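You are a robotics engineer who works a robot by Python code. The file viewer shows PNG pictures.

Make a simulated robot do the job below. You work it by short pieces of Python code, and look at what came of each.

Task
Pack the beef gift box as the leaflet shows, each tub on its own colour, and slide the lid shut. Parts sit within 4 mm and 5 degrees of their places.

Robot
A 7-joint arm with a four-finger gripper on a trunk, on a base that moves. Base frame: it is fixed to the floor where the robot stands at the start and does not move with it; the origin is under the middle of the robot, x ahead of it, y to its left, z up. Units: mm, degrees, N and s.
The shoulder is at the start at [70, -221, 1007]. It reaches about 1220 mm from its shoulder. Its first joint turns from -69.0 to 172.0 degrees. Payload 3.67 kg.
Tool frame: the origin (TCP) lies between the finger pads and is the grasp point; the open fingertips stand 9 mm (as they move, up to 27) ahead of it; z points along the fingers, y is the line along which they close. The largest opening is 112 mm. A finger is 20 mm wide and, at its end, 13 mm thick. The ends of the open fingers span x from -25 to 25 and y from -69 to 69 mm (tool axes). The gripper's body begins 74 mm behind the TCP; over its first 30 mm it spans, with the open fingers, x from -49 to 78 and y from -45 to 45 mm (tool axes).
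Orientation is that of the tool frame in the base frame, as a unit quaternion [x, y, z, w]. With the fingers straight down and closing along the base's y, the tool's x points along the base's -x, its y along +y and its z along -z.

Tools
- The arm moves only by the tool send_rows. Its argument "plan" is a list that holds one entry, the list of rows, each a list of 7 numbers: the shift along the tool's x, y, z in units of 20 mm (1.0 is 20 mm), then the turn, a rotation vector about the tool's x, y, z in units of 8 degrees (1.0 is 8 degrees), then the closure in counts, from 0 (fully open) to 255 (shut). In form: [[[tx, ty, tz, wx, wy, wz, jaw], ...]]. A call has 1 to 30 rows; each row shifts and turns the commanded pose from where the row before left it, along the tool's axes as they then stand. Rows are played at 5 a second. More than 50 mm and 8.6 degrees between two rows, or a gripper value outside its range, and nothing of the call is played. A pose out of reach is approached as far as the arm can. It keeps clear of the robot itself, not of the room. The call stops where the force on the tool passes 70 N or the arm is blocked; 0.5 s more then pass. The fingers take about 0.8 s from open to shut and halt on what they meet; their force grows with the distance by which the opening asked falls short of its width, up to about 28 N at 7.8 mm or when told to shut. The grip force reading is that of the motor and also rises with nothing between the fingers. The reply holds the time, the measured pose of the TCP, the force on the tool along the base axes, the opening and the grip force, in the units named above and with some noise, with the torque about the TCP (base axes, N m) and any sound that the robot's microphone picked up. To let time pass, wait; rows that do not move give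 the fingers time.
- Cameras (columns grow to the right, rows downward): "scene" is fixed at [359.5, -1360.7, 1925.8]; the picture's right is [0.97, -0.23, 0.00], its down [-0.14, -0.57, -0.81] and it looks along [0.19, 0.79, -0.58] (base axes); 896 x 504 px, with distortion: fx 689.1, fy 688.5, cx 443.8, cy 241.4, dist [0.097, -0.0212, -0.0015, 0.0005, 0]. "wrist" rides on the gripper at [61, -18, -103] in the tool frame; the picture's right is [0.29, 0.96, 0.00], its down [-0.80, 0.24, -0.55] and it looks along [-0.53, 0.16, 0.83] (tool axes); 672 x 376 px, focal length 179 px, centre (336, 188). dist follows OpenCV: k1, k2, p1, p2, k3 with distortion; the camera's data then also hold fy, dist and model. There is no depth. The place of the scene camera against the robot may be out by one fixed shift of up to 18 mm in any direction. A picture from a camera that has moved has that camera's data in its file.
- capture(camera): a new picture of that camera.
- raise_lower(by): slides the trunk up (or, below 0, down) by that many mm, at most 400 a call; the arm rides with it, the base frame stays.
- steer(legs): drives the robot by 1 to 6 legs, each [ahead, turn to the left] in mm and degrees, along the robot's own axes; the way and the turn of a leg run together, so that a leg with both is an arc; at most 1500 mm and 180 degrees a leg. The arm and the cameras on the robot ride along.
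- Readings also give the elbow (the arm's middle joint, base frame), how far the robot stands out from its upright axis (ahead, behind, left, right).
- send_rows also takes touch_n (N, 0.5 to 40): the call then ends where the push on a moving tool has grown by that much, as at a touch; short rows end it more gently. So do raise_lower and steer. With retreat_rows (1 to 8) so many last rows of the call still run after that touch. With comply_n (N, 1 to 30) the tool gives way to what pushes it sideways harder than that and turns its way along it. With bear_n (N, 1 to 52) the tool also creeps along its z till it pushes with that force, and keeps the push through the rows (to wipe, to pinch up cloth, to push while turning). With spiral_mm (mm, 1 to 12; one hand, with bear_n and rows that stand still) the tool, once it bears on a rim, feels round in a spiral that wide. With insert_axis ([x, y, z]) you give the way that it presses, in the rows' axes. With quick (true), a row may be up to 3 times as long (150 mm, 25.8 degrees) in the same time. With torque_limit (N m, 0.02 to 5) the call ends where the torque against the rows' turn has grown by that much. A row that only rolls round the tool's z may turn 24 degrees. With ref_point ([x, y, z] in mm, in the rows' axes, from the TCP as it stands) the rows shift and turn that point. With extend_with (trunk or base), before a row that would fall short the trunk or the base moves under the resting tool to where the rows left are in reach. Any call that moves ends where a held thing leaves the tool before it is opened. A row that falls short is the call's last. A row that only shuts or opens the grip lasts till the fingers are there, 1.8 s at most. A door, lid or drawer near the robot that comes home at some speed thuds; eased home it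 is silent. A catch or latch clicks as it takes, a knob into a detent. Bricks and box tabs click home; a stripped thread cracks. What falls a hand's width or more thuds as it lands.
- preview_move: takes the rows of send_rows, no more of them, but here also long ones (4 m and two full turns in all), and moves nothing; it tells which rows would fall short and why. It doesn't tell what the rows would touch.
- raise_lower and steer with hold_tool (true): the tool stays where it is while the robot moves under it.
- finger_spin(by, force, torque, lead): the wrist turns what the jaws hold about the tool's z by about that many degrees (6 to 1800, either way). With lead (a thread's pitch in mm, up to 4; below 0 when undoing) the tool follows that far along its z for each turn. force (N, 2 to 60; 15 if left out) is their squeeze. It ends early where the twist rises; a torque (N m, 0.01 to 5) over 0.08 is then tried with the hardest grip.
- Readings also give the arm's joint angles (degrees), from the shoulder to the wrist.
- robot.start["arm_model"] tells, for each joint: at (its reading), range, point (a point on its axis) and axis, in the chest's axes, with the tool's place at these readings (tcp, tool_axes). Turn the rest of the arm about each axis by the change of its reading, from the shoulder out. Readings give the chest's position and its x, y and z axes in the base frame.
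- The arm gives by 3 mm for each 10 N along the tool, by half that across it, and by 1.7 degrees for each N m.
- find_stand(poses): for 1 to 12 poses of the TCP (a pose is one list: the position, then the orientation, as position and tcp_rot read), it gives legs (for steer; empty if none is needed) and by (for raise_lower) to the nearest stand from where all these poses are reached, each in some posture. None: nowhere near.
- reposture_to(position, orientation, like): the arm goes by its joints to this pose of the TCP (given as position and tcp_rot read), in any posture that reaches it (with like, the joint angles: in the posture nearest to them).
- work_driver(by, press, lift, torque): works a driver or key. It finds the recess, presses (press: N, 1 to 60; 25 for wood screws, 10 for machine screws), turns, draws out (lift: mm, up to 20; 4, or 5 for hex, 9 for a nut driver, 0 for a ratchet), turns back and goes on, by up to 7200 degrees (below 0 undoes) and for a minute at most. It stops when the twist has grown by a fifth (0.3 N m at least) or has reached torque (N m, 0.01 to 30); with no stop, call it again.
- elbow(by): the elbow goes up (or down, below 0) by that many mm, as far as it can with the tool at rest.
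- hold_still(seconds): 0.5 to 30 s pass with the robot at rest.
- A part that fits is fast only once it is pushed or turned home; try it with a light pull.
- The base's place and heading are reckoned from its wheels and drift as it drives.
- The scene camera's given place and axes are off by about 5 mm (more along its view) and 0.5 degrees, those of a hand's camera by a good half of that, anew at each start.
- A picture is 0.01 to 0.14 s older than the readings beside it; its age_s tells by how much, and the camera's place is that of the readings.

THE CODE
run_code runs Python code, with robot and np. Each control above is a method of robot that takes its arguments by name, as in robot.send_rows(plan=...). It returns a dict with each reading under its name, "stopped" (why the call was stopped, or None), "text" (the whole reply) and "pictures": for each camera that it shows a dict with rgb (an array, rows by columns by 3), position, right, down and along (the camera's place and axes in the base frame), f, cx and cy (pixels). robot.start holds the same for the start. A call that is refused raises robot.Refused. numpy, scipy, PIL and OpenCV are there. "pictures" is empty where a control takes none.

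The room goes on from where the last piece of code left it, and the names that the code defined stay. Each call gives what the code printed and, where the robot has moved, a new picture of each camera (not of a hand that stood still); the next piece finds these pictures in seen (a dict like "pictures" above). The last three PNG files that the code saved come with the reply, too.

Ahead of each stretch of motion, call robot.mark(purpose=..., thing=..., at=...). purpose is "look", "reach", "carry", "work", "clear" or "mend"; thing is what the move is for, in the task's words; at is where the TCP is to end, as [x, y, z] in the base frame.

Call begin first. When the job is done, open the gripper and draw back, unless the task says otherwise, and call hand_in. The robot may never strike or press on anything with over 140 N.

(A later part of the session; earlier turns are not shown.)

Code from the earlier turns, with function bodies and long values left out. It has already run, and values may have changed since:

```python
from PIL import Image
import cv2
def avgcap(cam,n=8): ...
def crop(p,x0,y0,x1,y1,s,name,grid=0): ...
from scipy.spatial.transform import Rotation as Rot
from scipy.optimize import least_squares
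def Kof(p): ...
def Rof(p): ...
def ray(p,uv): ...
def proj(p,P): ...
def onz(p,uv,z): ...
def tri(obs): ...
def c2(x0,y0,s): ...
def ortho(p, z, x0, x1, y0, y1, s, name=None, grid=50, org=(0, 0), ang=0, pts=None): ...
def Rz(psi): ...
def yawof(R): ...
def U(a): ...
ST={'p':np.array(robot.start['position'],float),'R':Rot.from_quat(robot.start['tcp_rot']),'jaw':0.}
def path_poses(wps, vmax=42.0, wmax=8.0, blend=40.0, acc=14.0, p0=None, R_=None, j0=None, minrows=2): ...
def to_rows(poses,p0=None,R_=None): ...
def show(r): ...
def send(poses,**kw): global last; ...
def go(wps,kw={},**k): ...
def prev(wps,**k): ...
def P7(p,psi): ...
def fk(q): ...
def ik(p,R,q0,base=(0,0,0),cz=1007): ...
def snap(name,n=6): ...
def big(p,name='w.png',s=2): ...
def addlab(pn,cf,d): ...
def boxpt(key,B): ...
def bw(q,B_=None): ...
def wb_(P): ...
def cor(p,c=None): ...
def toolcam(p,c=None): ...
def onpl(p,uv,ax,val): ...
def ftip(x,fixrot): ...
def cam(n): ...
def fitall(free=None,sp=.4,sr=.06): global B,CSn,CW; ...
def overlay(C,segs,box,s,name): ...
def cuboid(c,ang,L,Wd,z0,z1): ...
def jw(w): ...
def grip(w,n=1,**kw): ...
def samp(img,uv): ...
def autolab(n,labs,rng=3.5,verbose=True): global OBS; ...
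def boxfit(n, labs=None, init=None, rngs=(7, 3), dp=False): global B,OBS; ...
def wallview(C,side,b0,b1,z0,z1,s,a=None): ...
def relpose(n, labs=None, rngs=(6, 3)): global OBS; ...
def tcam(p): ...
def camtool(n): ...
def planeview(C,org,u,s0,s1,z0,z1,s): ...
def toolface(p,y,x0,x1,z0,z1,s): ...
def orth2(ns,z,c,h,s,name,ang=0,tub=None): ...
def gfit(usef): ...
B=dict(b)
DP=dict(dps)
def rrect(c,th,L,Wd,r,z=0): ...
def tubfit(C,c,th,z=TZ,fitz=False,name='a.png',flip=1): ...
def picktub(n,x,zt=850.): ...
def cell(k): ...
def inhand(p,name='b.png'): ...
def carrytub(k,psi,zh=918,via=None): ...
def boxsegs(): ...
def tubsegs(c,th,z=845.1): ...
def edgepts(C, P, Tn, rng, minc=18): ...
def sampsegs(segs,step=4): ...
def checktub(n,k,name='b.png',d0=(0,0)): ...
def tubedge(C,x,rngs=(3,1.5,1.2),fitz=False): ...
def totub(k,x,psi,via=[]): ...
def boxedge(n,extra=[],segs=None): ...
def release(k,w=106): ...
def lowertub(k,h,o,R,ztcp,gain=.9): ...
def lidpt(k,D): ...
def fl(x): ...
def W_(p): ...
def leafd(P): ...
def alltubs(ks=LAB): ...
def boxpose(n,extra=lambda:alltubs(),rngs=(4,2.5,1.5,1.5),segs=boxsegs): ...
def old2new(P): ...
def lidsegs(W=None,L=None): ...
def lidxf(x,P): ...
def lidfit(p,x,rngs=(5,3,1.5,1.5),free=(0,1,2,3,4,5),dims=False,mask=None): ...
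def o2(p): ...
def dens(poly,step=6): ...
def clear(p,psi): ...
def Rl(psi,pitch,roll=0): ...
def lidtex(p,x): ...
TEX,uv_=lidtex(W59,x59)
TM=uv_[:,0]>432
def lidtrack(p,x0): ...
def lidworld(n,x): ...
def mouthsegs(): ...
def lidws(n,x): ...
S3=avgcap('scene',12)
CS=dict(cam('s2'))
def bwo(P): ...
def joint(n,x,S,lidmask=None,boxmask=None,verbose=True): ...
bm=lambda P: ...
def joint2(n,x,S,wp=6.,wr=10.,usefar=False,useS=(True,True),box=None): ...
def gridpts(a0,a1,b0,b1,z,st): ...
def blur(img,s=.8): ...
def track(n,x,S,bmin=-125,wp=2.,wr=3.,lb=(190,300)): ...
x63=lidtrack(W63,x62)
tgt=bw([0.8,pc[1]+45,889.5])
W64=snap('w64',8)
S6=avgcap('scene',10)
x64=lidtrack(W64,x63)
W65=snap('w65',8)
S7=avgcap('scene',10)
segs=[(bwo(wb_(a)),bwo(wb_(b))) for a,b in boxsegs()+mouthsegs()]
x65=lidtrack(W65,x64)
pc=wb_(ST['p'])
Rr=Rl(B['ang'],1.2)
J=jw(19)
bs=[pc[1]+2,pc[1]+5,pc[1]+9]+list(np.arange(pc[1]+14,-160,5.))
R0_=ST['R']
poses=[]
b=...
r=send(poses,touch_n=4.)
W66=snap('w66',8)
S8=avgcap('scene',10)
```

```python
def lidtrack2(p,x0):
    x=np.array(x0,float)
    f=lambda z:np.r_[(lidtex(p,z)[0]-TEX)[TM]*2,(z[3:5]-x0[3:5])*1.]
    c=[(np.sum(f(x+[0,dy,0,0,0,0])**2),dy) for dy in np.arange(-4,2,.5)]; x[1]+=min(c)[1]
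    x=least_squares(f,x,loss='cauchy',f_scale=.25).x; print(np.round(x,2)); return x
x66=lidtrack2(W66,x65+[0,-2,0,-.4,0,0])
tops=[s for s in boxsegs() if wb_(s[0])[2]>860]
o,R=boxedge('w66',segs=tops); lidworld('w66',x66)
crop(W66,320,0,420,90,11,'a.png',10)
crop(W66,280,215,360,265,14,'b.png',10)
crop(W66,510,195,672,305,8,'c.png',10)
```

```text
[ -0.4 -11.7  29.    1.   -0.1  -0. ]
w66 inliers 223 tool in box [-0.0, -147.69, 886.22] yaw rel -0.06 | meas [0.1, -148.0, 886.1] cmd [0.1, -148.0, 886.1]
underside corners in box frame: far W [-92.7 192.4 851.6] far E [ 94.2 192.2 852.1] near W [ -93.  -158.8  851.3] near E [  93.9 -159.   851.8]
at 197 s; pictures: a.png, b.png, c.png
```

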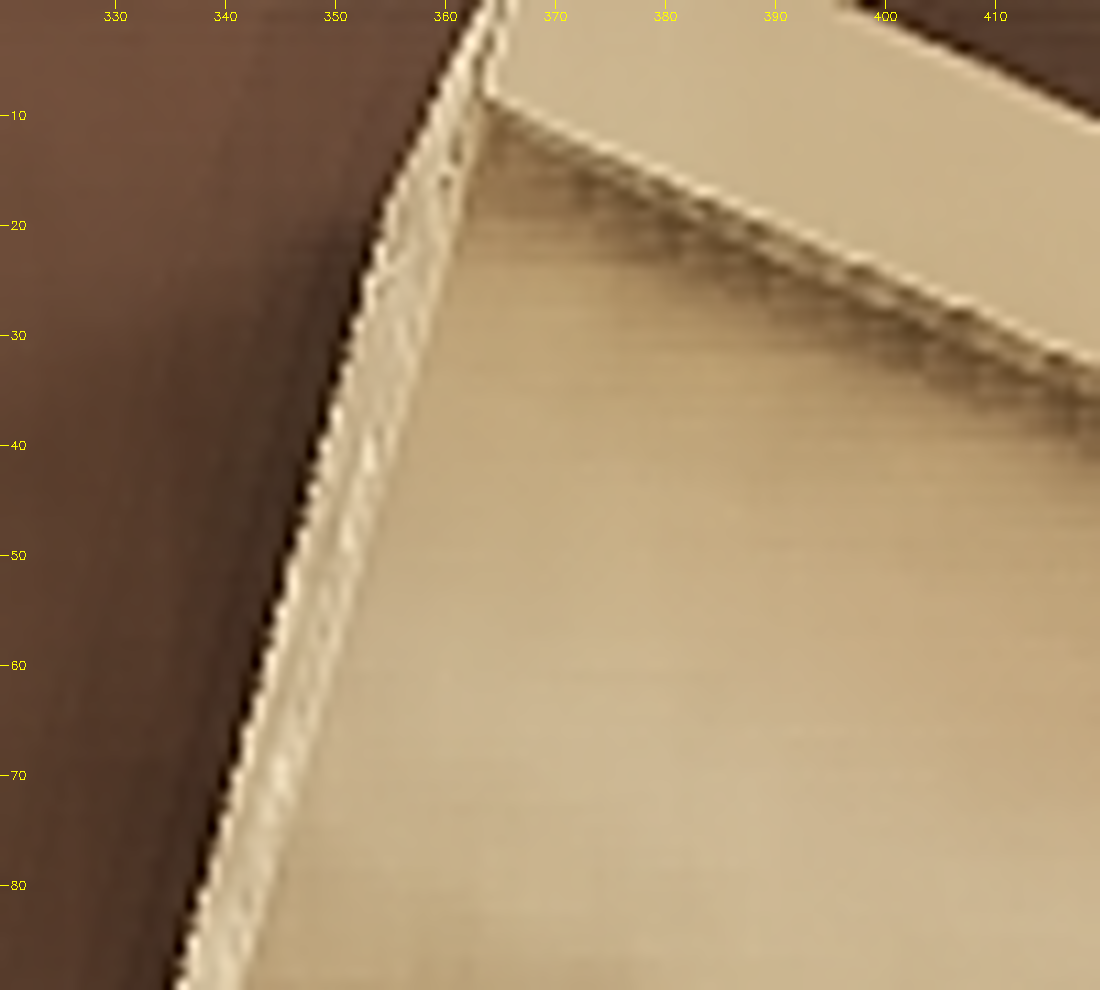

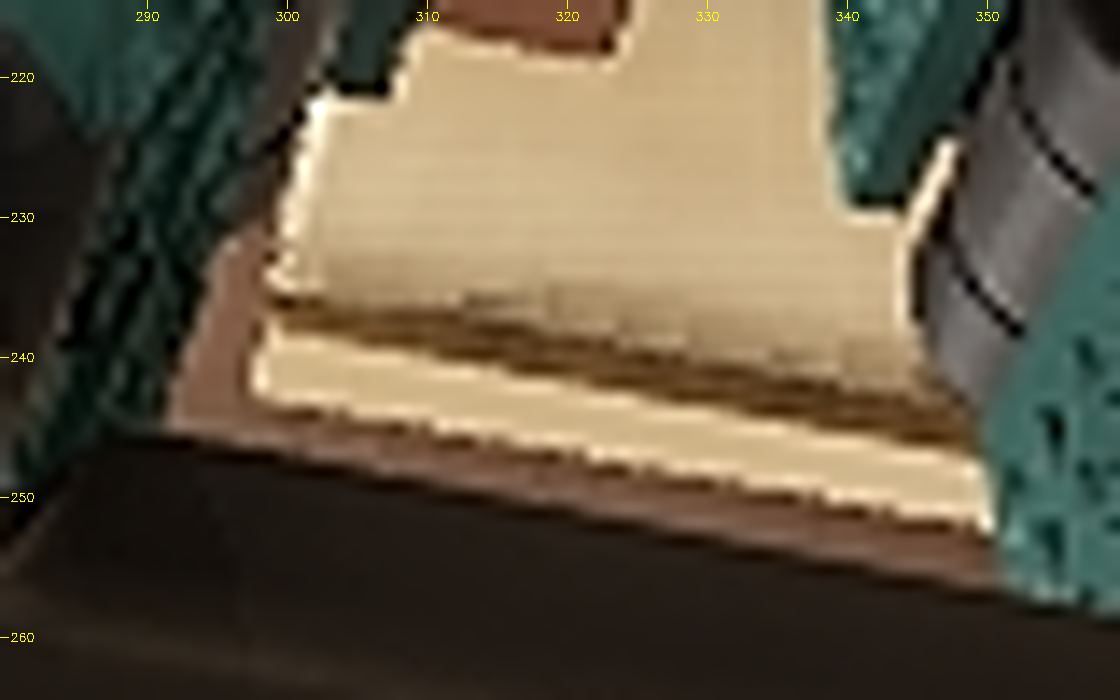

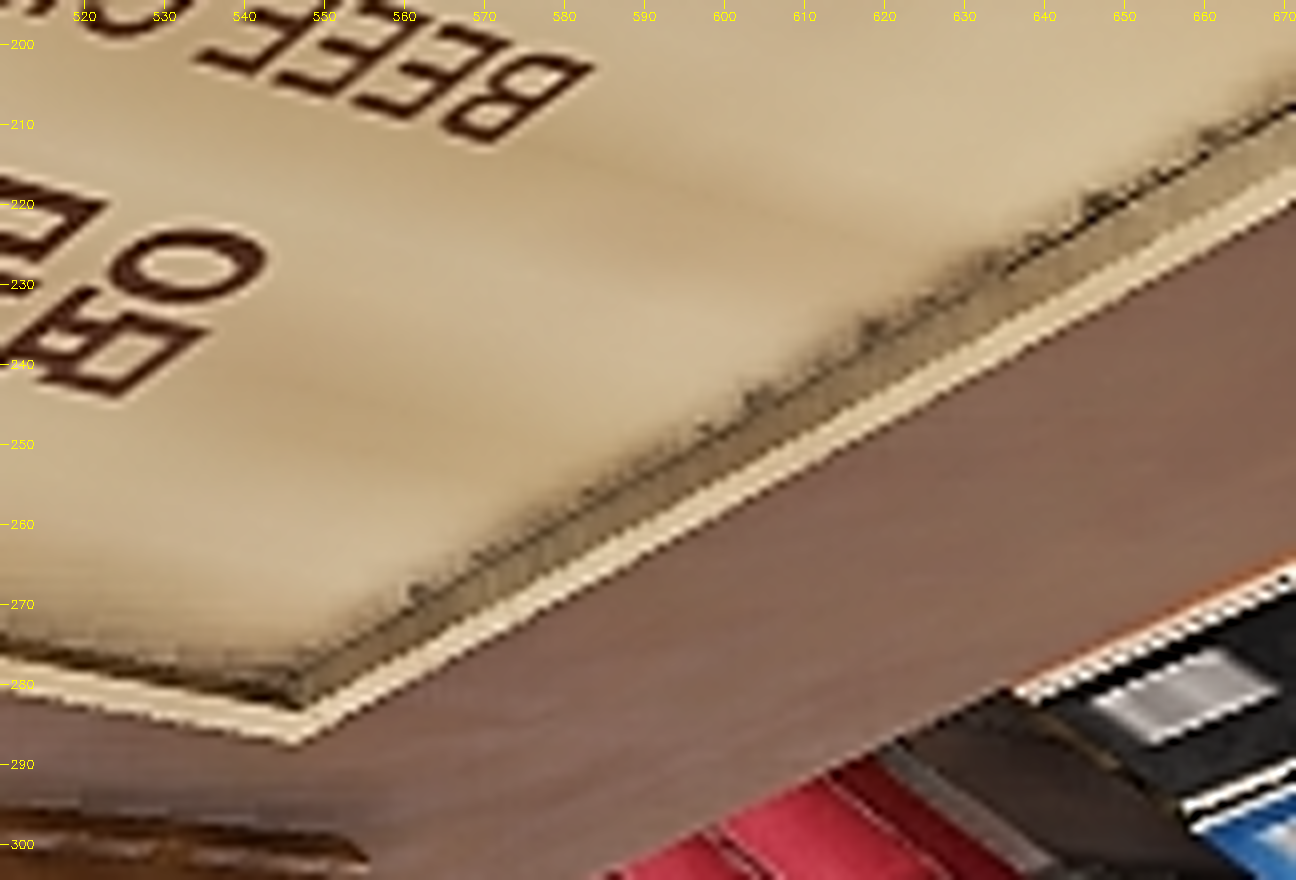

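```python
pc=wb_(ST['p'])
end=bw([-10,-270,1030])
robot.mark(purpose='clear',thing='lid',at=[float(v) for v in end])
r=go([(bw([0,pc[1]-2.2,pc[2]+6]),None,jw(21)),(bw([0,pc[1]-2.5,pc[2]+50]),None,jw(50)),(end,Rz(B['ang']),0)],vmax=32,acc=7,blend=[3,25])
W67=snap('w67',8); S9=avgcap('scene',10)
CS['rgb']=S9['rgb']
crop(CS,365,200,545,345,7,'b.png',10)
Image.fromarray(cv2.resize(W67['rgb'],None,fx=2,fy=2,interpolation=cv2.INTER_CUBIC)).save('a.png')
```

```text
t 199.5 pos [801.3, -263.7, 1030.0] yaw 22.5 z-axis [-0.4  0.2] F [0.6, 0.5, 0.5] T [0.01, -0.03, -0.03] w 111.3 ff 0.0 stop None 
  J [124.6, 48.8, 76.4, 112.7, 115.9, 93.4, -137.1] elbow [572.5, -683.9, 1210.1] cmd-meas [-1.2  0.5  0. ]
   joints allow a turn about the tool's z of: [350.0, -40.0]
at 199 s; pictures: scene, wrist, b.png, a.png
```

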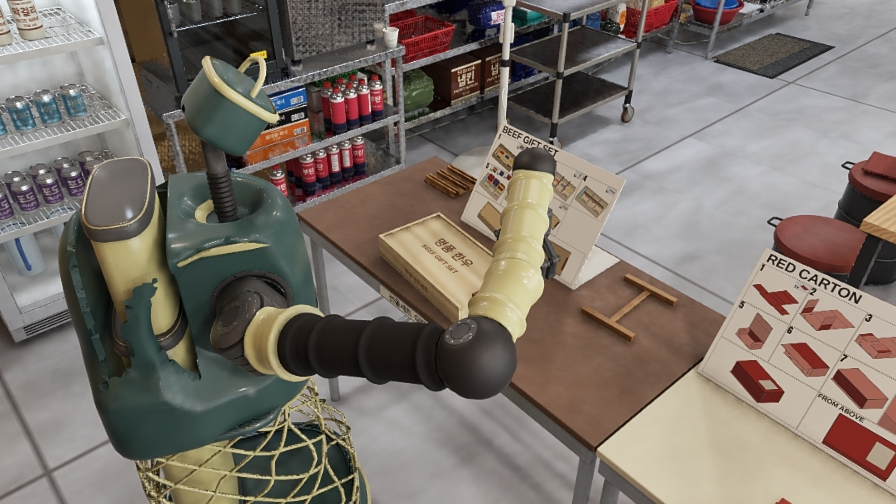

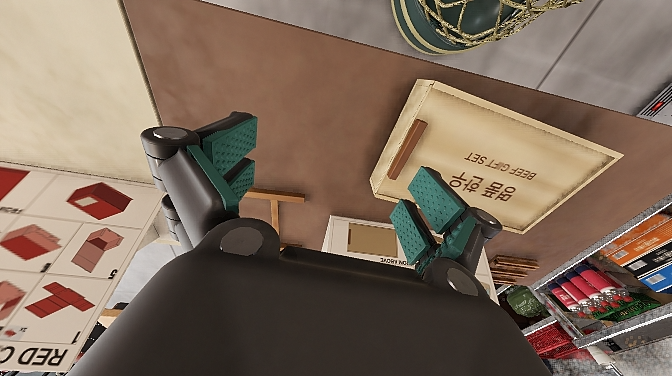

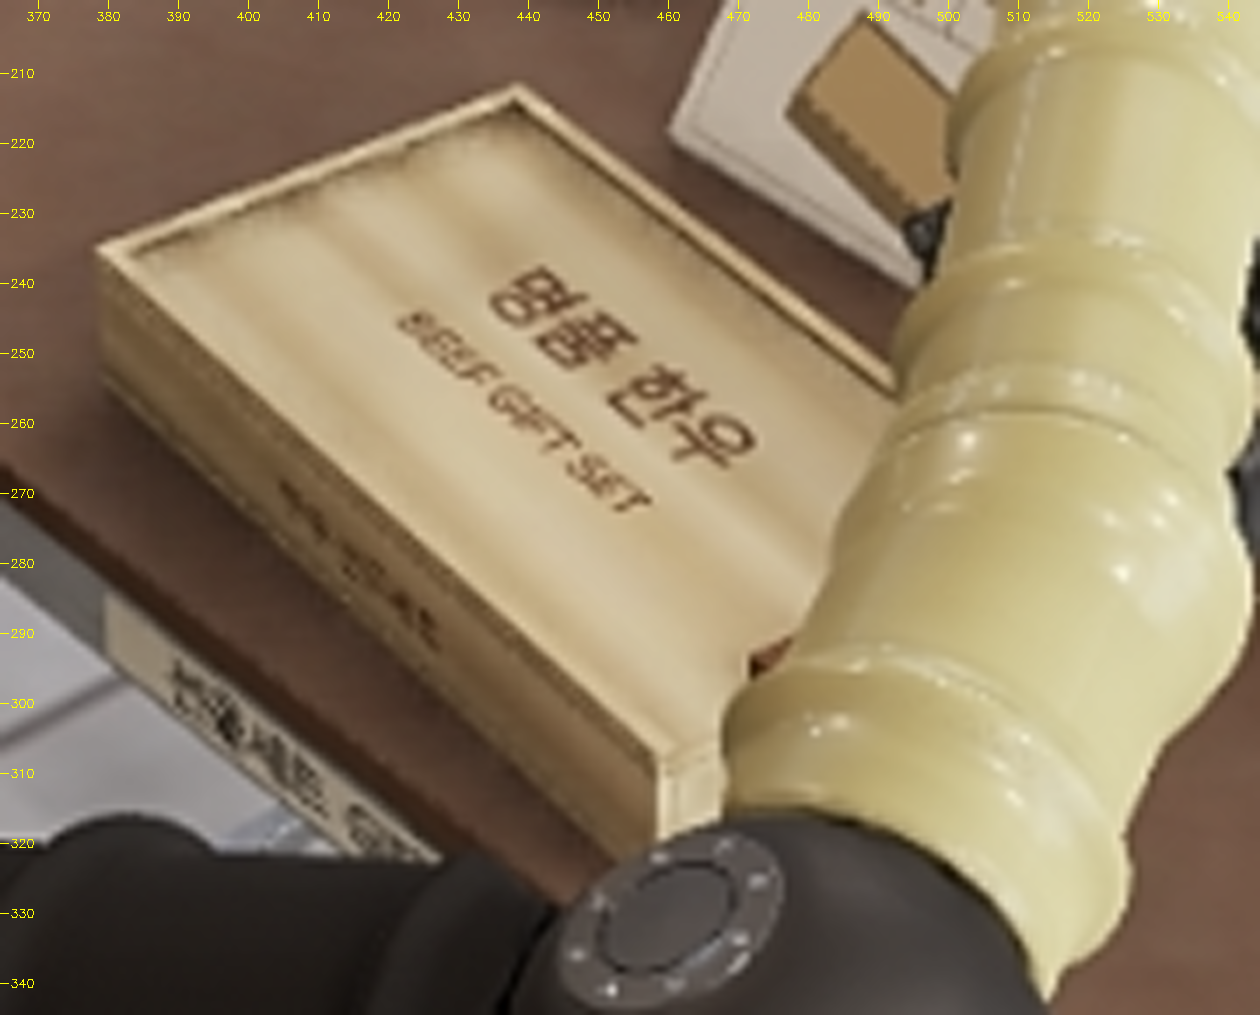

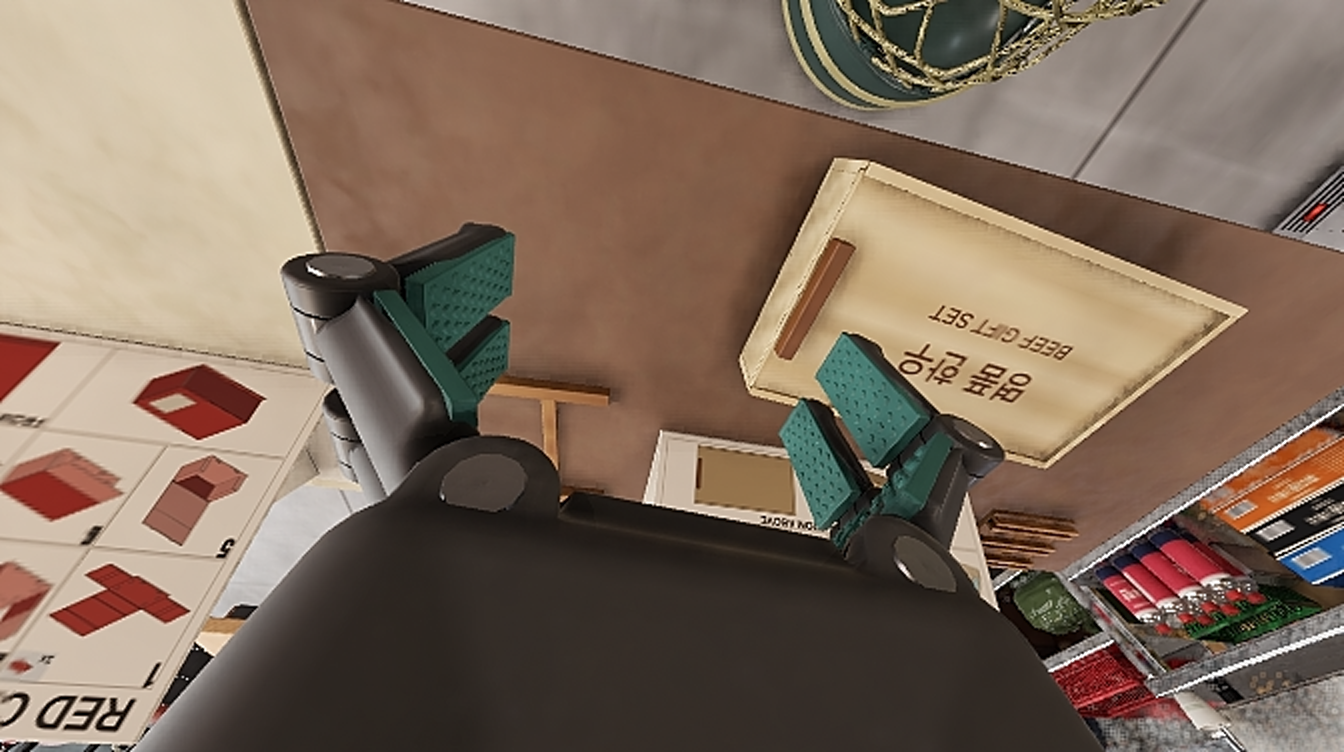

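```python
def shift(A,Bq,box):
    x0,y0,x1,y1=box
    a=cv2.cvtColor(A['rgb'][y0:y1,x0:x1],cv2.COLOR_RGB2GRAY).astype(np.float32); b=cv2.cvtColor(Bq['rgb'][y0:y1,x0:x1],cv2.COLOR_RGB2GRAY).astype(np.float32)
    M=np.eye(2,3,dtype=np.float32); cv2.findTransformECC(a,b,M,cv2.MOTION_TRANSLATION); return np.round(M[:,2],2)
print('lid lettering, before/after release (px)',shift(S8,S9,(415,235,462,275)))
print('box corner, before lid/now (px)',shift(S3,S9,(370,228,386,262)))
crop(W67,360,70,470,210,8,'a.png',10)
```

```text
lid lettering, before/after release (px) [-0.1 -0.1]
box corner, before lid/now (px) [-0.1 -0.2]
at 199 s; pictures: a.png
```

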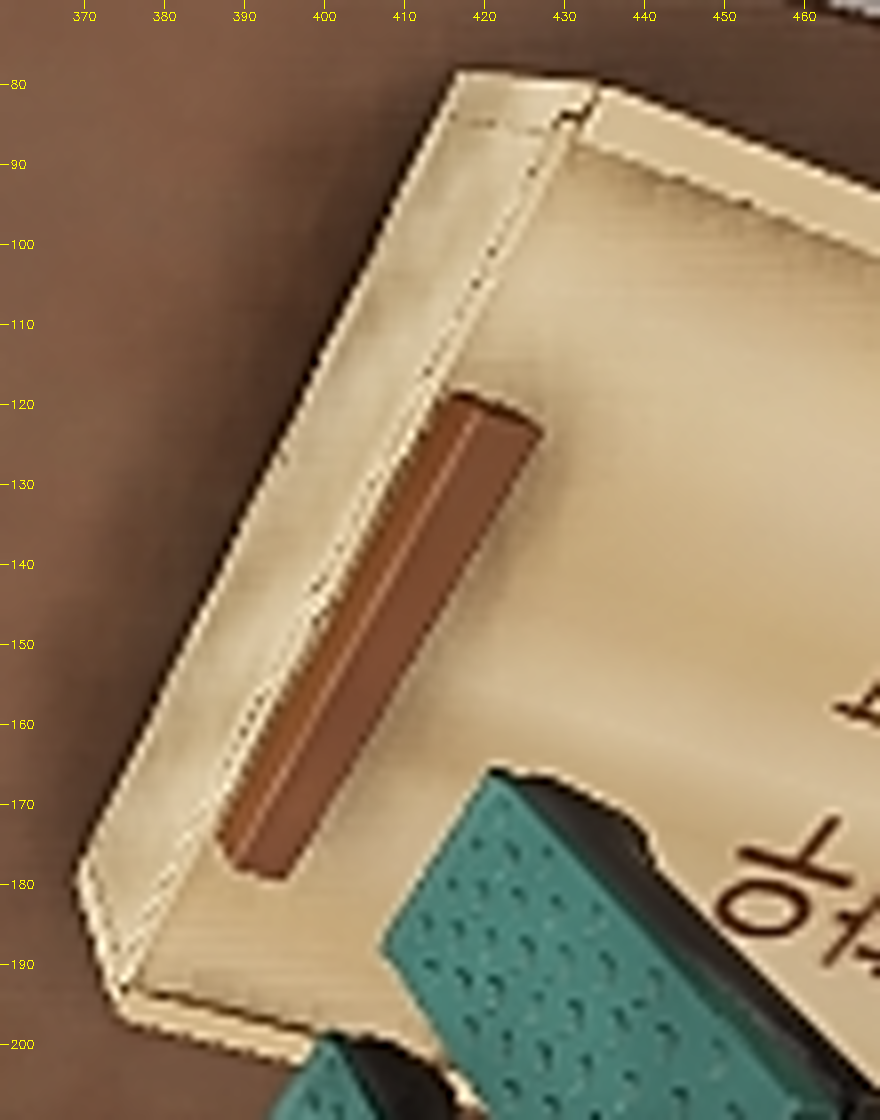

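Request:
hand_in()

```text
Handed in.
```

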